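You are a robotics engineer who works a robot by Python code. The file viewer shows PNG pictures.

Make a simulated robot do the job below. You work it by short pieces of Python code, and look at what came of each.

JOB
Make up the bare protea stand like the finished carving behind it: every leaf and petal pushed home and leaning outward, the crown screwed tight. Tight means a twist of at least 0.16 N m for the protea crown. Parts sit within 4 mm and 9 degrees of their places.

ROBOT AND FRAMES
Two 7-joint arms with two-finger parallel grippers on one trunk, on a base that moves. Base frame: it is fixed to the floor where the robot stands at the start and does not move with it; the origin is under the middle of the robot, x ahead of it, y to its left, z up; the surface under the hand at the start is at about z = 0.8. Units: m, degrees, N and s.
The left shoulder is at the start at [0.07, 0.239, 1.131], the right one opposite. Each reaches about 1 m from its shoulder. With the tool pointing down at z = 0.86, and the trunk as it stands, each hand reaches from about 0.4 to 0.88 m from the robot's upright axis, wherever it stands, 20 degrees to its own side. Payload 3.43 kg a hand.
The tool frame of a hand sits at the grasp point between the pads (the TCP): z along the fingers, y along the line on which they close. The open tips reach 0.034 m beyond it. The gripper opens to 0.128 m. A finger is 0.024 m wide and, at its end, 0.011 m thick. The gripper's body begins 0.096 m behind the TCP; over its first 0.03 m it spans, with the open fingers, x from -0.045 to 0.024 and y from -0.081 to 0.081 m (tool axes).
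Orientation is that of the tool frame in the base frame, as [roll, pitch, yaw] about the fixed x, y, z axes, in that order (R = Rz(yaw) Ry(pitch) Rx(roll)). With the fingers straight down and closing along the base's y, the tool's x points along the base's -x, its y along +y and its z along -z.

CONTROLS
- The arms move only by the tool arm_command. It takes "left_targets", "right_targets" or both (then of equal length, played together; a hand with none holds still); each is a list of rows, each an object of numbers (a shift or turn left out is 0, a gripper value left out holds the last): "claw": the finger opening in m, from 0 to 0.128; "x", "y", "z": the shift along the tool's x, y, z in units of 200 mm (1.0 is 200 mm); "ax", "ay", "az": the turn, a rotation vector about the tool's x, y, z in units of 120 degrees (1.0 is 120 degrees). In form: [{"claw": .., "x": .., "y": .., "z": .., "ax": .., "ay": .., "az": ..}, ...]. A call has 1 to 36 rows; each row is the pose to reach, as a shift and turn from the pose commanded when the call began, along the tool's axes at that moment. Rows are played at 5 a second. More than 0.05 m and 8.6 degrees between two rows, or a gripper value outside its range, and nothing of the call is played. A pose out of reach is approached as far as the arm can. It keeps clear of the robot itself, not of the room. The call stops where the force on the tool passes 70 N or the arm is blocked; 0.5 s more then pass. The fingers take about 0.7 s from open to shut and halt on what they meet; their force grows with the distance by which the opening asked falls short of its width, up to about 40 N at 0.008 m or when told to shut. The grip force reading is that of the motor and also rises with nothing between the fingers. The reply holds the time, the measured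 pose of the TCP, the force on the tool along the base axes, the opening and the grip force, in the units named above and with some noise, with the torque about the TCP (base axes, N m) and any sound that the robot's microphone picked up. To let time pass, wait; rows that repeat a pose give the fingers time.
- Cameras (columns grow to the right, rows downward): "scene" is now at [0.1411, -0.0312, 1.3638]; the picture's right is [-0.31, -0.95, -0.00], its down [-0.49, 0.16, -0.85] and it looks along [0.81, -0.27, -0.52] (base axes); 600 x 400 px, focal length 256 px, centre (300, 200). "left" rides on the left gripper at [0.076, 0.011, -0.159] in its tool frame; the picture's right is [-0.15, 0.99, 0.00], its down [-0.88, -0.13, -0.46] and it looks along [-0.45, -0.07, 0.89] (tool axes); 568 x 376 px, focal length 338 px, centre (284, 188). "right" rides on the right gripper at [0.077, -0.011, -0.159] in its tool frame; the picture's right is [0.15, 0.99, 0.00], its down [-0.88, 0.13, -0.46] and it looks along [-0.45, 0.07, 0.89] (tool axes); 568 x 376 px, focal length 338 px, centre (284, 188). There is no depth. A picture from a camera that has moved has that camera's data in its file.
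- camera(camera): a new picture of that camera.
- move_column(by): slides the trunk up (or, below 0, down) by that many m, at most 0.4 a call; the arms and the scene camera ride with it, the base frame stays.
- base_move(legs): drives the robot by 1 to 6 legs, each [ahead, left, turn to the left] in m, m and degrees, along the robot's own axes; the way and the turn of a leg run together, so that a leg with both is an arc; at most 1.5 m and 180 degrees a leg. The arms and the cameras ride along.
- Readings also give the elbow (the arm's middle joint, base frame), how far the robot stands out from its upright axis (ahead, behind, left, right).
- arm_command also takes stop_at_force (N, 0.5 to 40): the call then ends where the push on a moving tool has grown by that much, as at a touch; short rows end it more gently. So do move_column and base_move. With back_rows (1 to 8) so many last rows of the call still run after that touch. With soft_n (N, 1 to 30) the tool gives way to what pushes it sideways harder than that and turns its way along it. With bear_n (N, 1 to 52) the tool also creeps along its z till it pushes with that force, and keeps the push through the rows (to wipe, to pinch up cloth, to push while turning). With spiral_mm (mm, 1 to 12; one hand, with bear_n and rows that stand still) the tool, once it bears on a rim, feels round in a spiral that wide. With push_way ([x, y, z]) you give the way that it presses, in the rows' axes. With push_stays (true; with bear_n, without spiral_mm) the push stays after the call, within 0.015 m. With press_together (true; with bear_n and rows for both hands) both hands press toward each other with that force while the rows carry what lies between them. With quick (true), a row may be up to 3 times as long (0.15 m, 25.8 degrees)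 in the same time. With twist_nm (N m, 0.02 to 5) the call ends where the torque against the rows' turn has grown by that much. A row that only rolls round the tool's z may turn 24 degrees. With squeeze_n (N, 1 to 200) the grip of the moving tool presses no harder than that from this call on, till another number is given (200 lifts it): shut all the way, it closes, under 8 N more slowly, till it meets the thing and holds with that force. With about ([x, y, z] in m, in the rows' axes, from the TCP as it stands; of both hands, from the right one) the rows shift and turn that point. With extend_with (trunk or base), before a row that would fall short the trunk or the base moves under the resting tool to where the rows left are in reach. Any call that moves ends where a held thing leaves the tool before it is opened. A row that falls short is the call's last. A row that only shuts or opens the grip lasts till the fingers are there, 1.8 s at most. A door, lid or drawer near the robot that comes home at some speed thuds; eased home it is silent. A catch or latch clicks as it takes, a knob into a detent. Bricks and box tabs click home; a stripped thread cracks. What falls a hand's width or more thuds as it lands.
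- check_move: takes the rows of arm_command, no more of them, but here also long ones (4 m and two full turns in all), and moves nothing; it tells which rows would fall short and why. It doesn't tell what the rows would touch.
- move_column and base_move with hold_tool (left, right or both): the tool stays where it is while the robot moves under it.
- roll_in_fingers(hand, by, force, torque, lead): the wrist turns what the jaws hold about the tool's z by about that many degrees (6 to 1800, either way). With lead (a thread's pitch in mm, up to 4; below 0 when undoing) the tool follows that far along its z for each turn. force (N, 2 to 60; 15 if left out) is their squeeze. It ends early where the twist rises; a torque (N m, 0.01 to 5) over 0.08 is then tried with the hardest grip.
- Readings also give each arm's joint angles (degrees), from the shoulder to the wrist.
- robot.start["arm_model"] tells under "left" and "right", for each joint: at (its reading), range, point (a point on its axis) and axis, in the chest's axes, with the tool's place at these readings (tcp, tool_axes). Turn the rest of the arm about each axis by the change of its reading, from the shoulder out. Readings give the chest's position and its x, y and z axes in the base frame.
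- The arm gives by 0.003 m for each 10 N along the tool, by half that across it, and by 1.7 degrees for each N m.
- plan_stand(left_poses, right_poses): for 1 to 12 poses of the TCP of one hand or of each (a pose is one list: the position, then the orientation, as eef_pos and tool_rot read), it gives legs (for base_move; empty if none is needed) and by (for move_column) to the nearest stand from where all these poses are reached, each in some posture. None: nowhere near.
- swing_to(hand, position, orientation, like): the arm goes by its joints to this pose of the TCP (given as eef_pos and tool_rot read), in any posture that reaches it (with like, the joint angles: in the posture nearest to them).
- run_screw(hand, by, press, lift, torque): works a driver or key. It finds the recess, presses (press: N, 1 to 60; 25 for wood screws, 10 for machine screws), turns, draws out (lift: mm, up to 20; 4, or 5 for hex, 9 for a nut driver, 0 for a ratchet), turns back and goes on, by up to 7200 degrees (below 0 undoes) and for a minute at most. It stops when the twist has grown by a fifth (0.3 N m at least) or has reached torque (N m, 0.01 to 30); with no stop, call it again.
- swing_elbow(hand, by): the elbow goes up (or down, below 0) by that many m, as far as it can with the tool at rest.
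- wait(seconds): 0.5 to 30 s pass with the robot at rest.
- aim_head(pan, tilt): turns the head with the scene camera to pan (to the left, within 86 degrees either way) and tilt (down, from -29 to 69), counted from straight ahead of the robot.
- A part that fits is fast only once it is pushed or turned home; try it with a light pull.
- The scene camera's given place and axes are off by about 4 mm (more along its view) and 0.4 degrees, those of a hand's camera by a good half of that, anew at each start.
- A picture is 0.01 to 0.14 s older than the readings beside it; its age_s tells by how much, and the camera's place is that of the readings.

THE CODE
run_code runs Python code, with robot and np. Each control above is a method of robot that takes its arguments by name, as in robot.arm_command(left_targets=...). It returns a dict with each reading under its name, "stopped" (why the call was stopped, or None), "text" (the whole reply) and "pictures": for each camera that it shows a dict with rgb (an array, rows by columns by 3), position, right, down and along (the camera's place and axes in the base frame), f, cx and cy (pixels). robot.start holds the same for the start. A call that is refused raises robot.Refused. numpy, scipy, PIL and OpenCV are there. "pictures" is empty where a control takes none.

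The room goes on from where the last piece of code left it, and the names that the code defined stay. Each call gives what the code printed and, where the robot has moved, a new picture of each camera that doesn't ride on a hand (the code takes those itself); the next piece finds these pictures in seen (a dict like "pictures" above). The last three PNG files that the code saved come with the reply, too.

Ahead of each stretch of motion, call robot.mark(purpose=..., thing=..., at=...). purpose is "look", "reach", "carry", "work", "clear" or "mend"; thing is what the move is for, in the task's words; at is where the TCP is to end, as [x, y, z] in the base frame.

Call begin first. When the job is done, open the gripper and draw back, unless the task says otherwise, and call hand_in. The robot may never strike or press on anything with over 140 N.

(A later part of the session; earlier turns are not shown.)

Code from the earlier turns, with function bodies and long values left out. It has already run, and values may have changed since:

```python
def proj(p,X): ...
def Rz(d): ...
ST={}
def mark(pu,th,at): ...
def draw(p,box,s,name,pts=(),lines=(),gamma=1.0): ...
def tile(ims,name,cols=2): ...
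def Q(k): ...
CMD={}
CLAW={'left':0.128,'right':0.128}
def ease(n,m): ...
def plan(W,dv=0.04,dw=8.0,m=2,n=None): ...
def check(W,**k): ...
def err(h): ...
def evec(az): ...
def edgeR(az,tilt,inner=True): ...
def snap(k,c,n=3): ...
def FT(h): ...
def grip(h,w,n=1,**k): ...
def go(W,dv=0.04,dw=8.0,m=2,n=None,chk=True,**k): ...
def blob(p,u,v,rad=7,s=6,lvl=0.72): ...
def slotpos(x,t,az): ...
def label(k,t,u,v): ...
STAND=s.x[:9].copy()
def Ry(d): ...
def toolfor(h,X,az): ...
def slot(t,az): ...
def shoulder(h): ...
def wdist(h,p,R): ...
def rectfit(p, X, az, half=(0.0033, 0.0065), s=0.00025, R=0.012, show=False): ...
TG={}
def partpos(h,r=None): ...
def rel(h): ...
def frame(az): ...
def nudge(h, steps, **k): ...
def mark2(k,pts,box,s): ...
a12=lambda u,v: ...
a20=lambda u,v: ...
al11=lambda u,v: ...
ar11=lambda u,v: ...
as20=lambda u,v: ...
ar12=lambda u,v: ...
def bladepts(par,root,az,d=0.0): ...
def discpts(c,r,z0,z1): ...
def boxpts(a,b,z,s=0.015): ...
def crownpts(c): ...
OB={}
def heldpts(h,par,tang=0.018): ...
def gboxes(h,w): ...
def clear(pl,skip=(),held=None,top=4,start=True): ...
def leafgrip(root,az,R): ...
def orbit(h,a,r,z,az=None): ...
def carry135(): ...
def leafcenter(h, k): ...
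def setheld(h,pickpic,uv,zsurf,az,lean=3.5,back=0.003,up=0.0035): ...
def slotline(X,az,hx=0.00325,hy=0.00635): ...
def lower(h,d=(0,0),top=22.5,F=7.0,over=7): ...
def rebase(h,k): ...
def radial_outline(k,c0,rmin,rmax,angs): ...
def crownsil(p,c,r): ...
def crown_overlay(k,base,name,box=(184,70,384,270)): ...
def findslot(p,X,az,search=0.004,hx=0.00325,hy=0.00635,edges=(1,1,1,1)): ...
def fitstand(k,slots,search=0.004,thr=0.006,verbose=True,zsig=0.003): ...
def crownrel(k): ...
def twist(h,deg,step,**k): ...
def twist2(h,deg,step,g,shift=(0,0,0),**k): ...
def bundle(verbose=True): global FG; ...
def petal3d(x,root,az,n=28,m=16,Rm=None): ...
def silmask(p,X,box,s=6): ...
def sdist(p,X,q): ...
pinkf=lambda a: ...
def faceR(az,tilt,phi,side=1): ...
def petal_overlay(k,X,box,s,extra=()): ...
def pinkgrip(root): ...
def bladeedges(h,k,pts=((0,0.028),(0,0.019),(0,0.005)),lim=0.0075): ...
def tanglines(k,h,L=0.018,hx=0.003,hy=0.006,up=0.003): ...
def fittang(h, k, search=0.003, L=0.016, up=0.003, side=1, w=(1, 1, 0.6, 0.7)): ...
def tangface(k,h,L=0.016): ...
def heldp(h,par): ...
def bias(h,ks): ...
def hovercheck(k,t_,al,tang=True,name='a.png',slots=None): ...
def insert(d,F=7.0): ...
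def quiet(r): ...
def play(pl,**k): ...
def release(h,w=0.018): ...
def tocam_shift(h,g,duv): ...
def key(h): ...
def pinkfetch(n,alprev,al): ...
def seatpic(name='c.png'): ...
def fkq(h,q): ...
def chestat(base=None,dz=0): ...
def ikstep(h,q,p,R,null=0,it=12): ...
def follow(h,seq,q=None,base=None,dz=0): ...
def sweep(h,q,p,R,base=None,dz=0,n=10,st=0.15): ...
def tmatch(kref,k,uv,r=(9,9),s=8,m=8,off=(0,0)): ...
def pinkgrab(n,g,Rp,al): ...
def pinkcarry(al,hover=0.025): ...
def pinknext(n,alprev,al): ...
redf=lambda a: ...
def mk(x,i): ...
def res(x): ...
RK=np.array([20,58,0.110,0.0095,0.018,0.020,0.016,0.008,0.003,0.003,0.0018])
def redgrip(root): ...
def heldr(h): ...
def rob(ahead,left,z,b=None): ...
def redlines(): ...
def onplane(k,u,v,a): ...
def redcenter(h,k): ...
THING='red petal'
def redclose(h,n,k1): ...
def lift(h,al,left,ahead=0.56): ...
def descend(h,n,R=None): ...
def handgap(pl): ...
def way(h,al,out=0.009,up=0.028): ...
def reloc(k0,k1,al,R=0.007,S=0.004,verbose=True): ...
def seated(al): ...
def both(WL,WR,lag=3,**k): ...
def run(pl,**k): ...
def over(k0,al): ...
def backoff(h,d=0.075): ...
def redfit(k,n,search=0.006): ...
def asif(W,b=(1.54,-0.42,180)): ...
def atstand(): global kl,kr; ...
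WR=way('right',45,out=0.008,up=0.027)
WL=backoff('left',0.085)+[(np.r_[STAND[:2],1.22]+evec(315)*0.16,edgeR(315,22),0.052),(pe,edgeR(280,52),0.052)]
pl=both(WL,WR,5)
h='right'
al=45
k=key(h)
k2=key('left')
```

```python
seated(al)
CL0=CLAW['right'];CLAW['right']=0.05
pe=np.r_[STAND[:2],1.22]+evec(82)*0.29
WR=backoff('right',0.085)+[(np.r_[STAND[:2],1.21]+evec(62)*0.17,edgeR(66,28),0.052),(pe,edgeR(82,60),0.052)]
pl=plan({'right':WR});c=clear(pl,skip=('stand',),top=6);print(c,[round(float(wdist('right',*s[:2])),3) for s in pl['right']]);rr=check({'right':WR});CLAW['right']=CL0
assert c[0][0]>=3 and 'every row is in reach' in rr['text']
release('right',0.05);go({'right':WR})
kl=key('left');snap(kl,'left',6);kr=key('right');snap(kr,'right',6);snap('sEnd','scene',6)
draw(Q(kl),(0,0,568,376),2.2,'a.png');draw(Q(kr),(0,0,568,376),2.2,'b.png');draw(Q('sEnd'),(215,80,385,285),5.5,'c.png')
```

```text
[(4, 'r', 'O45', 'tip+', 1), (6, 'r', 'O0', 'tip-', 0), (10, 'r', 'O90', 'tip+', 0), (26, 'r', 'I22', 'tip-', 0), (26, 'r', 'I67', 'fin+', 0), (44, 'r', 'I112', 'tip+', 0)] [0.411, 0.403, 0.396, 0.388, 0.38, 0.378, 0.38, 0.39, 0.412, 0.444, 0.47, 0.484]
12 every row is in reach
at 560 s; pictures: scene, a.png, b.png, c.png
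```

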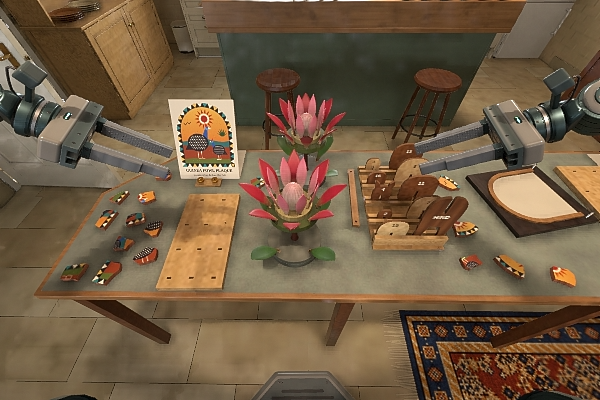

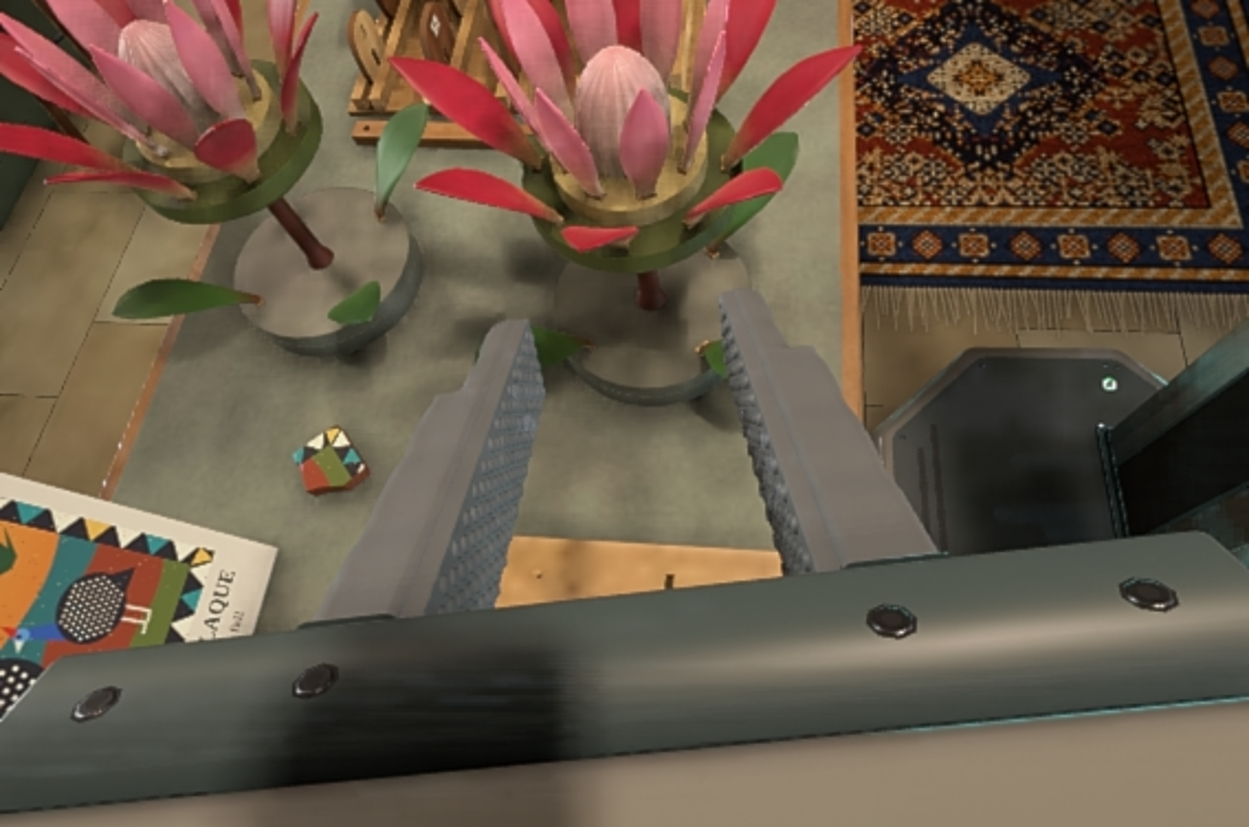

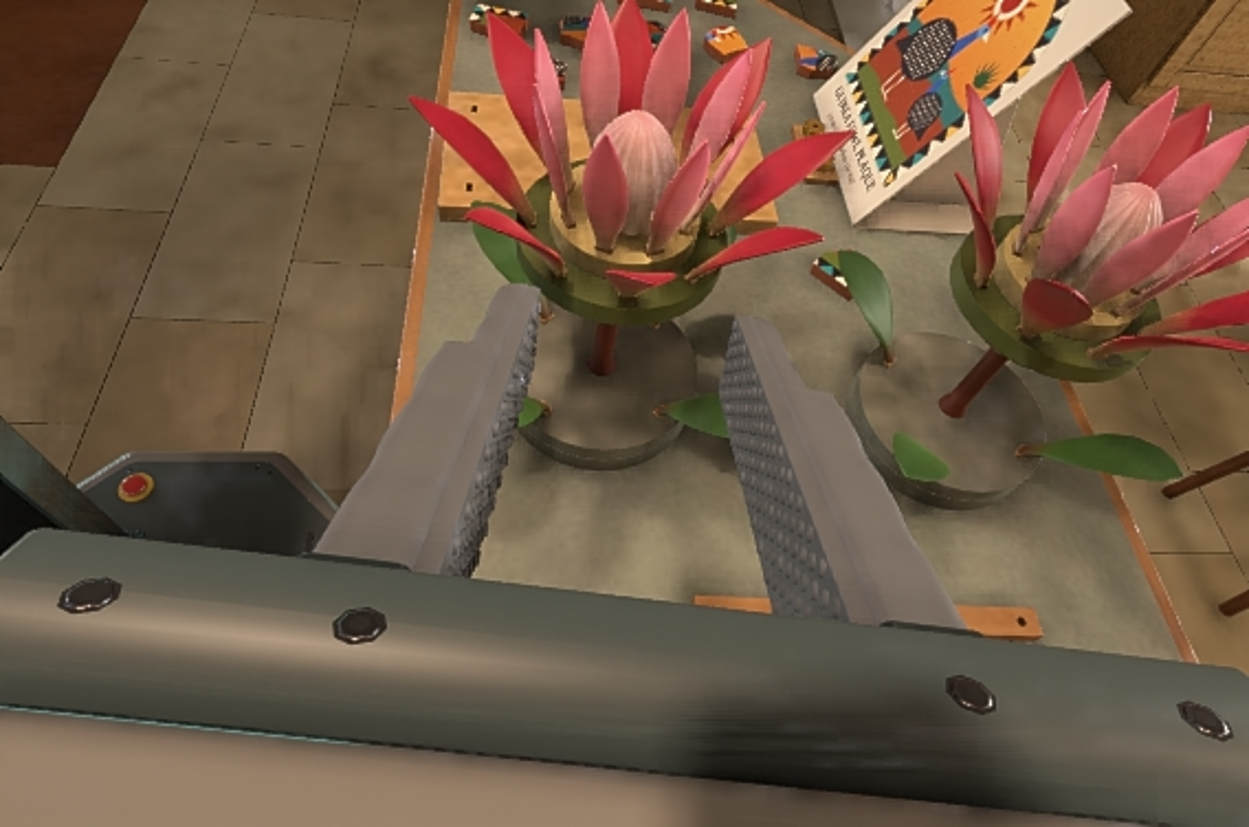

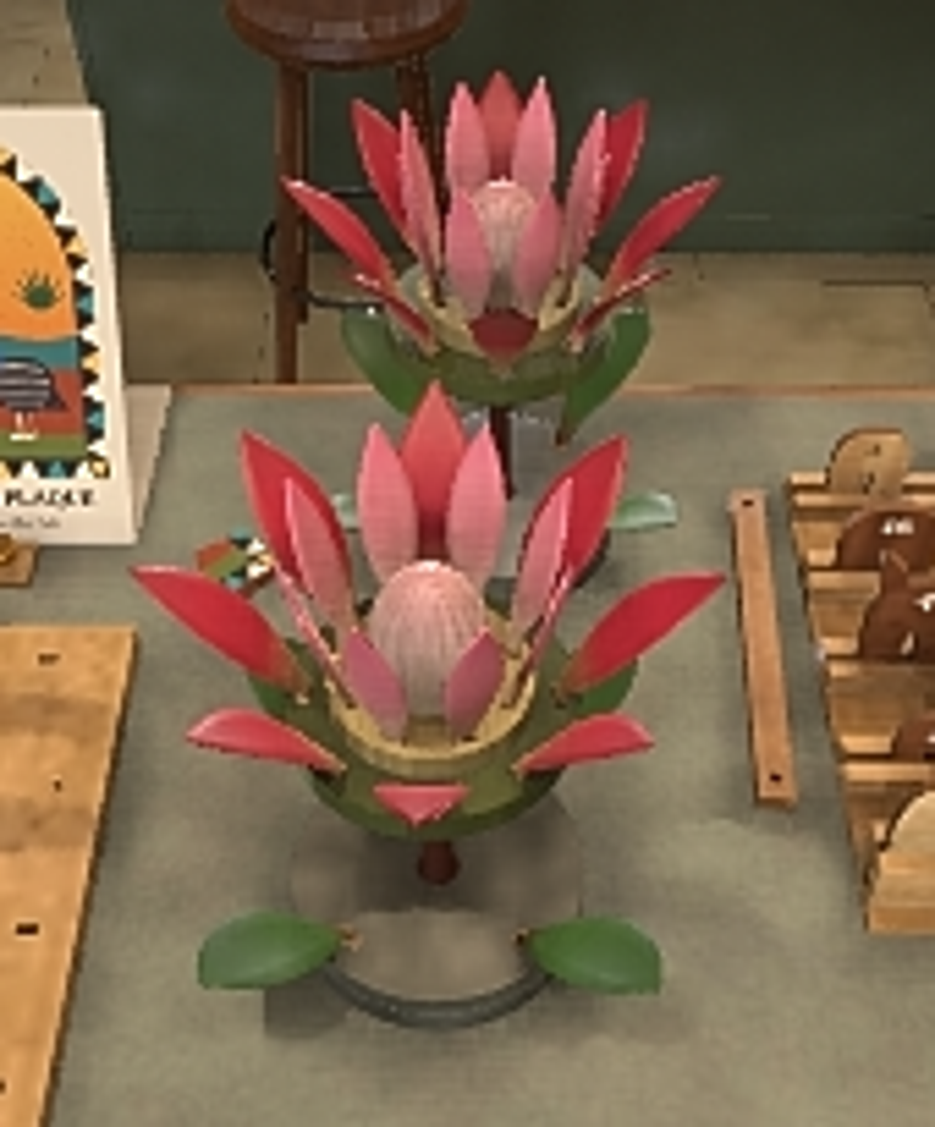

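```python
def tipof(n):
    X=OB[n];c=X[:,2]>X[:,2].max()-0.0015;return X[c].mean(0)
tO=petal3d(RK,np.zeros(3),0,n=40,m=8)[-1].mean(0);print('red tip',tO)
XI,azI=slot('I',157.5);tI=Rz(-azI)@(tipof('I157')-XI);tI[1]=0;print('pink tip',tI)
def tips(S_): return [slotpos(S_,'O',a)+Rz(a+S_[2])@tO for a in range(0,360,45)]+[slotpos(S_,'I',a+22.5)+Rz(a+22.5+S_[2])@tI for a in range(0,360,45)]
# finished carving: fit centre and yaw from its tips in the right camera and the scene camera
obsR={('O',0):(970,86),('O',315):(1068,63),('I',337.5):(1108,83),('I',292.5):(1177,88),('O',270):(1209,104),('O',45):(957,173),('I',22.5):(1116,166)}
S1=STAND.copy();S1[:2]=(0.65,-0.38)
draw(Q(kr),(170,0,568,200),4,'a.png',pts=tips(STAND)+tips(S1))
draw(Q('sEnd'),(235,85,360,235),8,'b.png',pts=tips(STAND)+tips(S1))
draw(Q(kl),(0,0,400,170),4,'c.png',pts=tips(STAND)+tips(S1))
```

```text
red tip [ 0.068  -0.      0.0874]
pink tip [0.0251 0.     0.1024]
at 560 s; pictures: a.png, b.png, c.png
```

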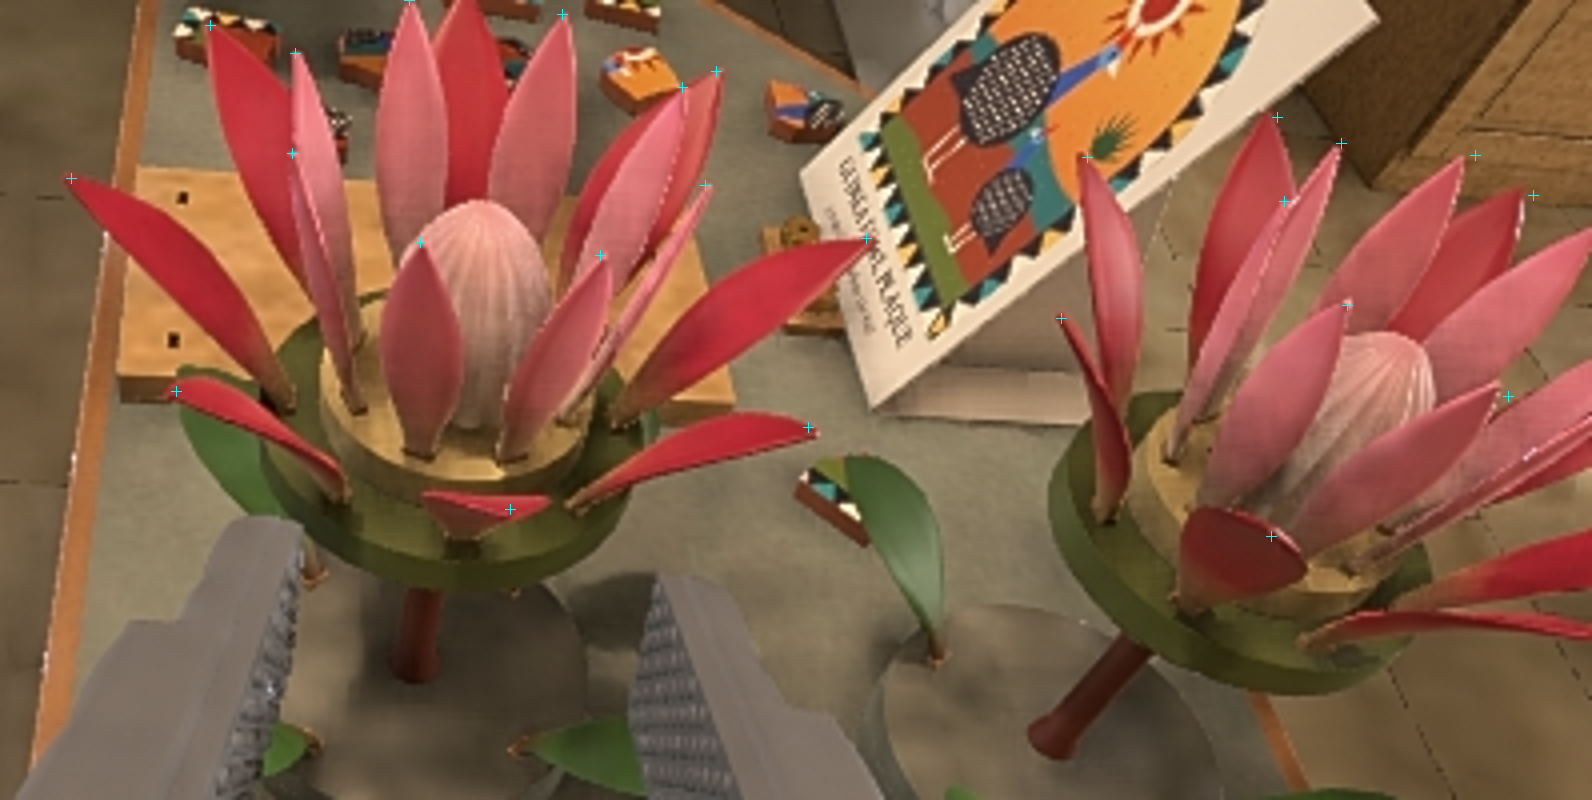

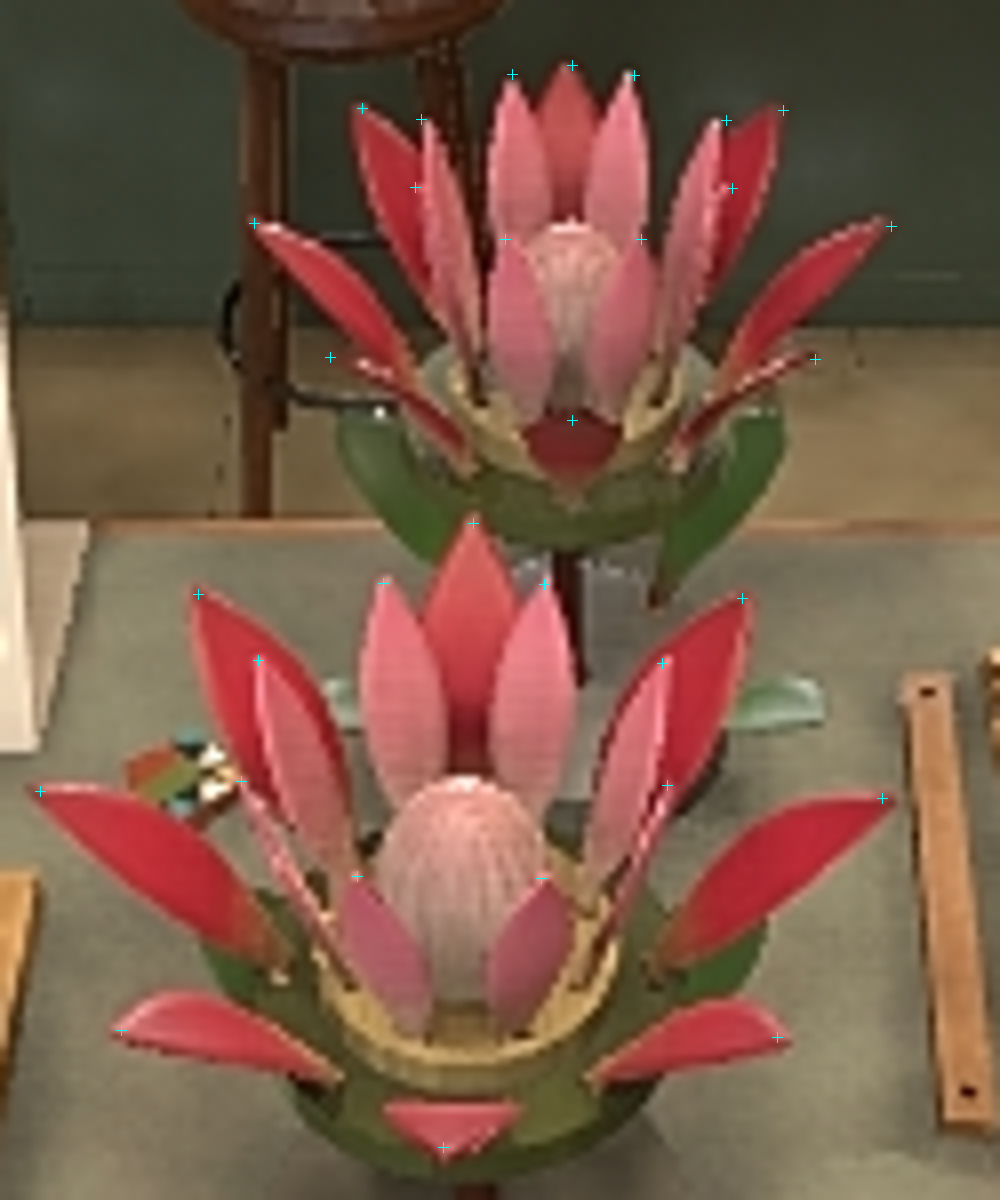

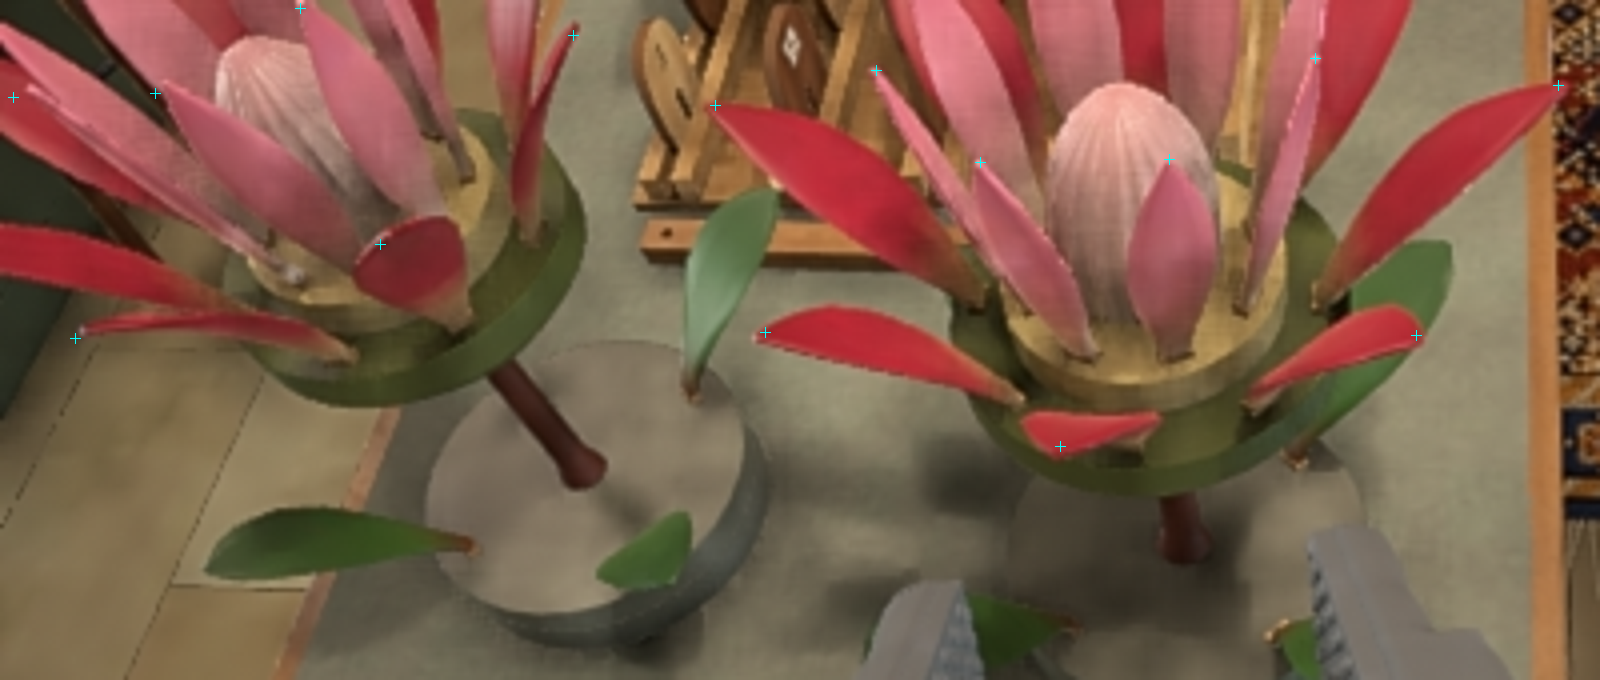

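```python
def ztop(k,uv,c):
    zs=np.arange(1.03,1.13,0.0002);d=[np.linalg.norm(proj(Q(k),np.r_[c,z])-uv) for z in zs];return round(float(zs[np.argmin(d)]),4),round(float(min(d)),1)
print('scene ours',ztop('sEnd',np.array([235+468/8,85+782/8]),STAND[:2]),'finished',ztop('sEnd',np.array([235+571/8,85+226/8]),[0.651,-0.38]))
print('left  ours',ztop(kl,np.array([1117/4,94/4]),STAND[:2]),'finished',ztop(kl,np.array([240/4,46/4]),[0.651,-0.38]))
print(ST['left_grip_width'],ST['right_grip_width'],clear({h_:[(*CMD[h_],0.052)] for h_ in CMD},start=False))
```

```text
scene ours (1.0928, 1.0) finished (1.0876, 0.2)
left  ours (1.088, 0.2) finished (1.0862, 1.2)
0.0514 0.0515 [(165, 'l', 'O270', 'tip-', 0), (173, 'r', 'O90', 'tip+', 0), (184, 'r', 'rack', 'tip+', 0), (186, 'l', 'O315', 'tip+', 0)]
at 560 s; pictures: none, as the robot has not moved
```

```python
def dome(c,zt,rx=0.0235,hz=0.036):
    th=np.linspace(0,np.pi/2,25);ph=np.linspace(0,2*np.pi,48)
    return np.array([[[c[0]+rx*np.sin(t)*np.cos(p),c[1]+rx*np.sin(t)*np.sin(p),zt-hz*(1-np.cos(t))] for p in ph] for t in th])
print(OB['crownS'].max(0),OB['crownS'].min(0))
ims=[]
for k in('sEnd',kl,kr):
    for c in(STAND[:2],[0.653,-0.381]):
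        X=dome(c,1.087);u,v=proj(Q(k),np.r_[c,1.07]).astype(int);r_=14 if k=='sEnd' else 28;s_=int(448/(2*r_))
        ims.append(petal_overlay(k,X,(u-r_,v-r_,u+r_,v+r_),s_))
tile([ims[i] for i in(0,2,4,1,3,5)],'a.png',cols=3)
```

```text
[ 1.0019 -0.3883  1.0898] [ 0.94   -0.4502  1.0168]
at 560 s; pictures: a.png
```

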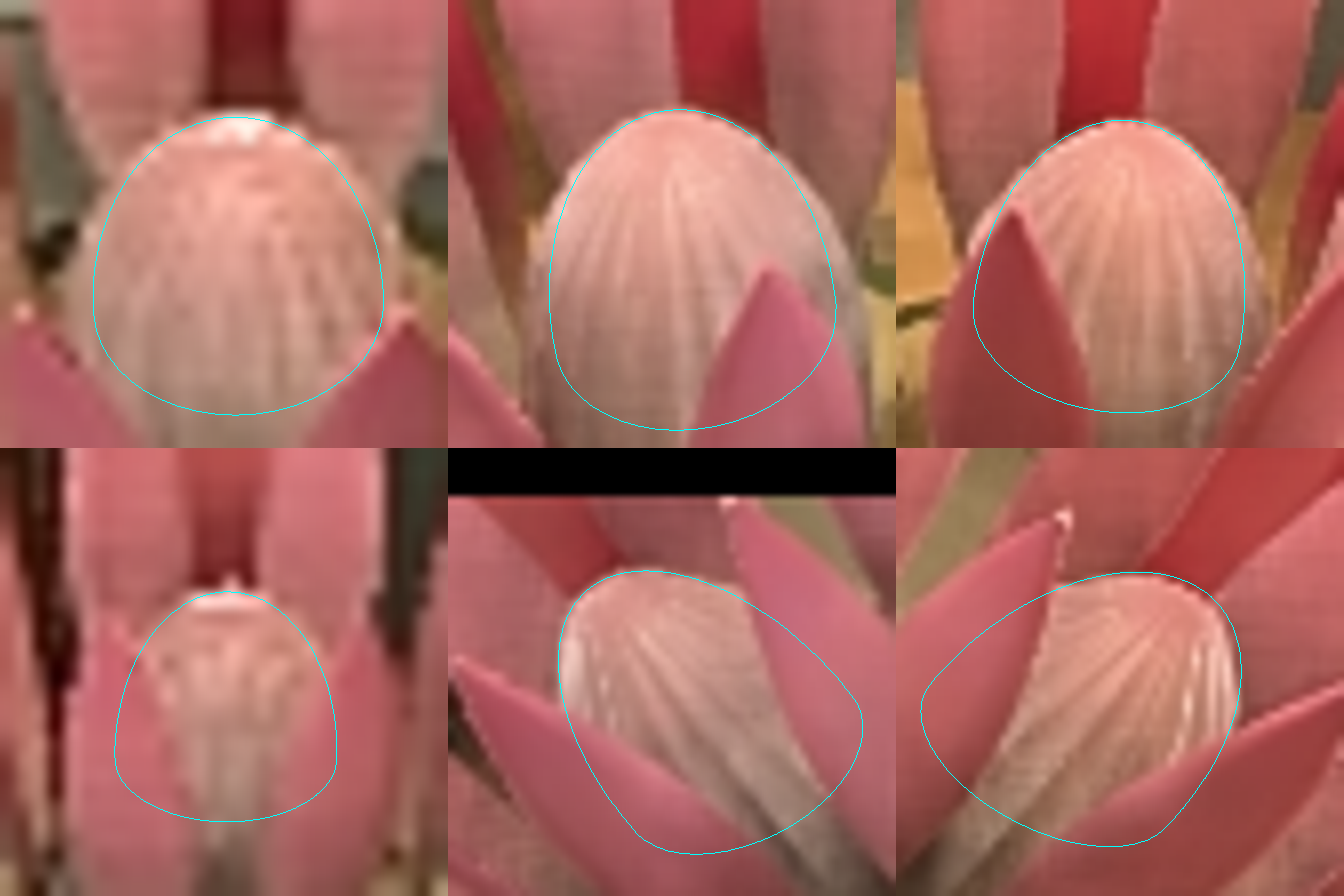

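Request:
hand_in()

```text
Handed in.
```

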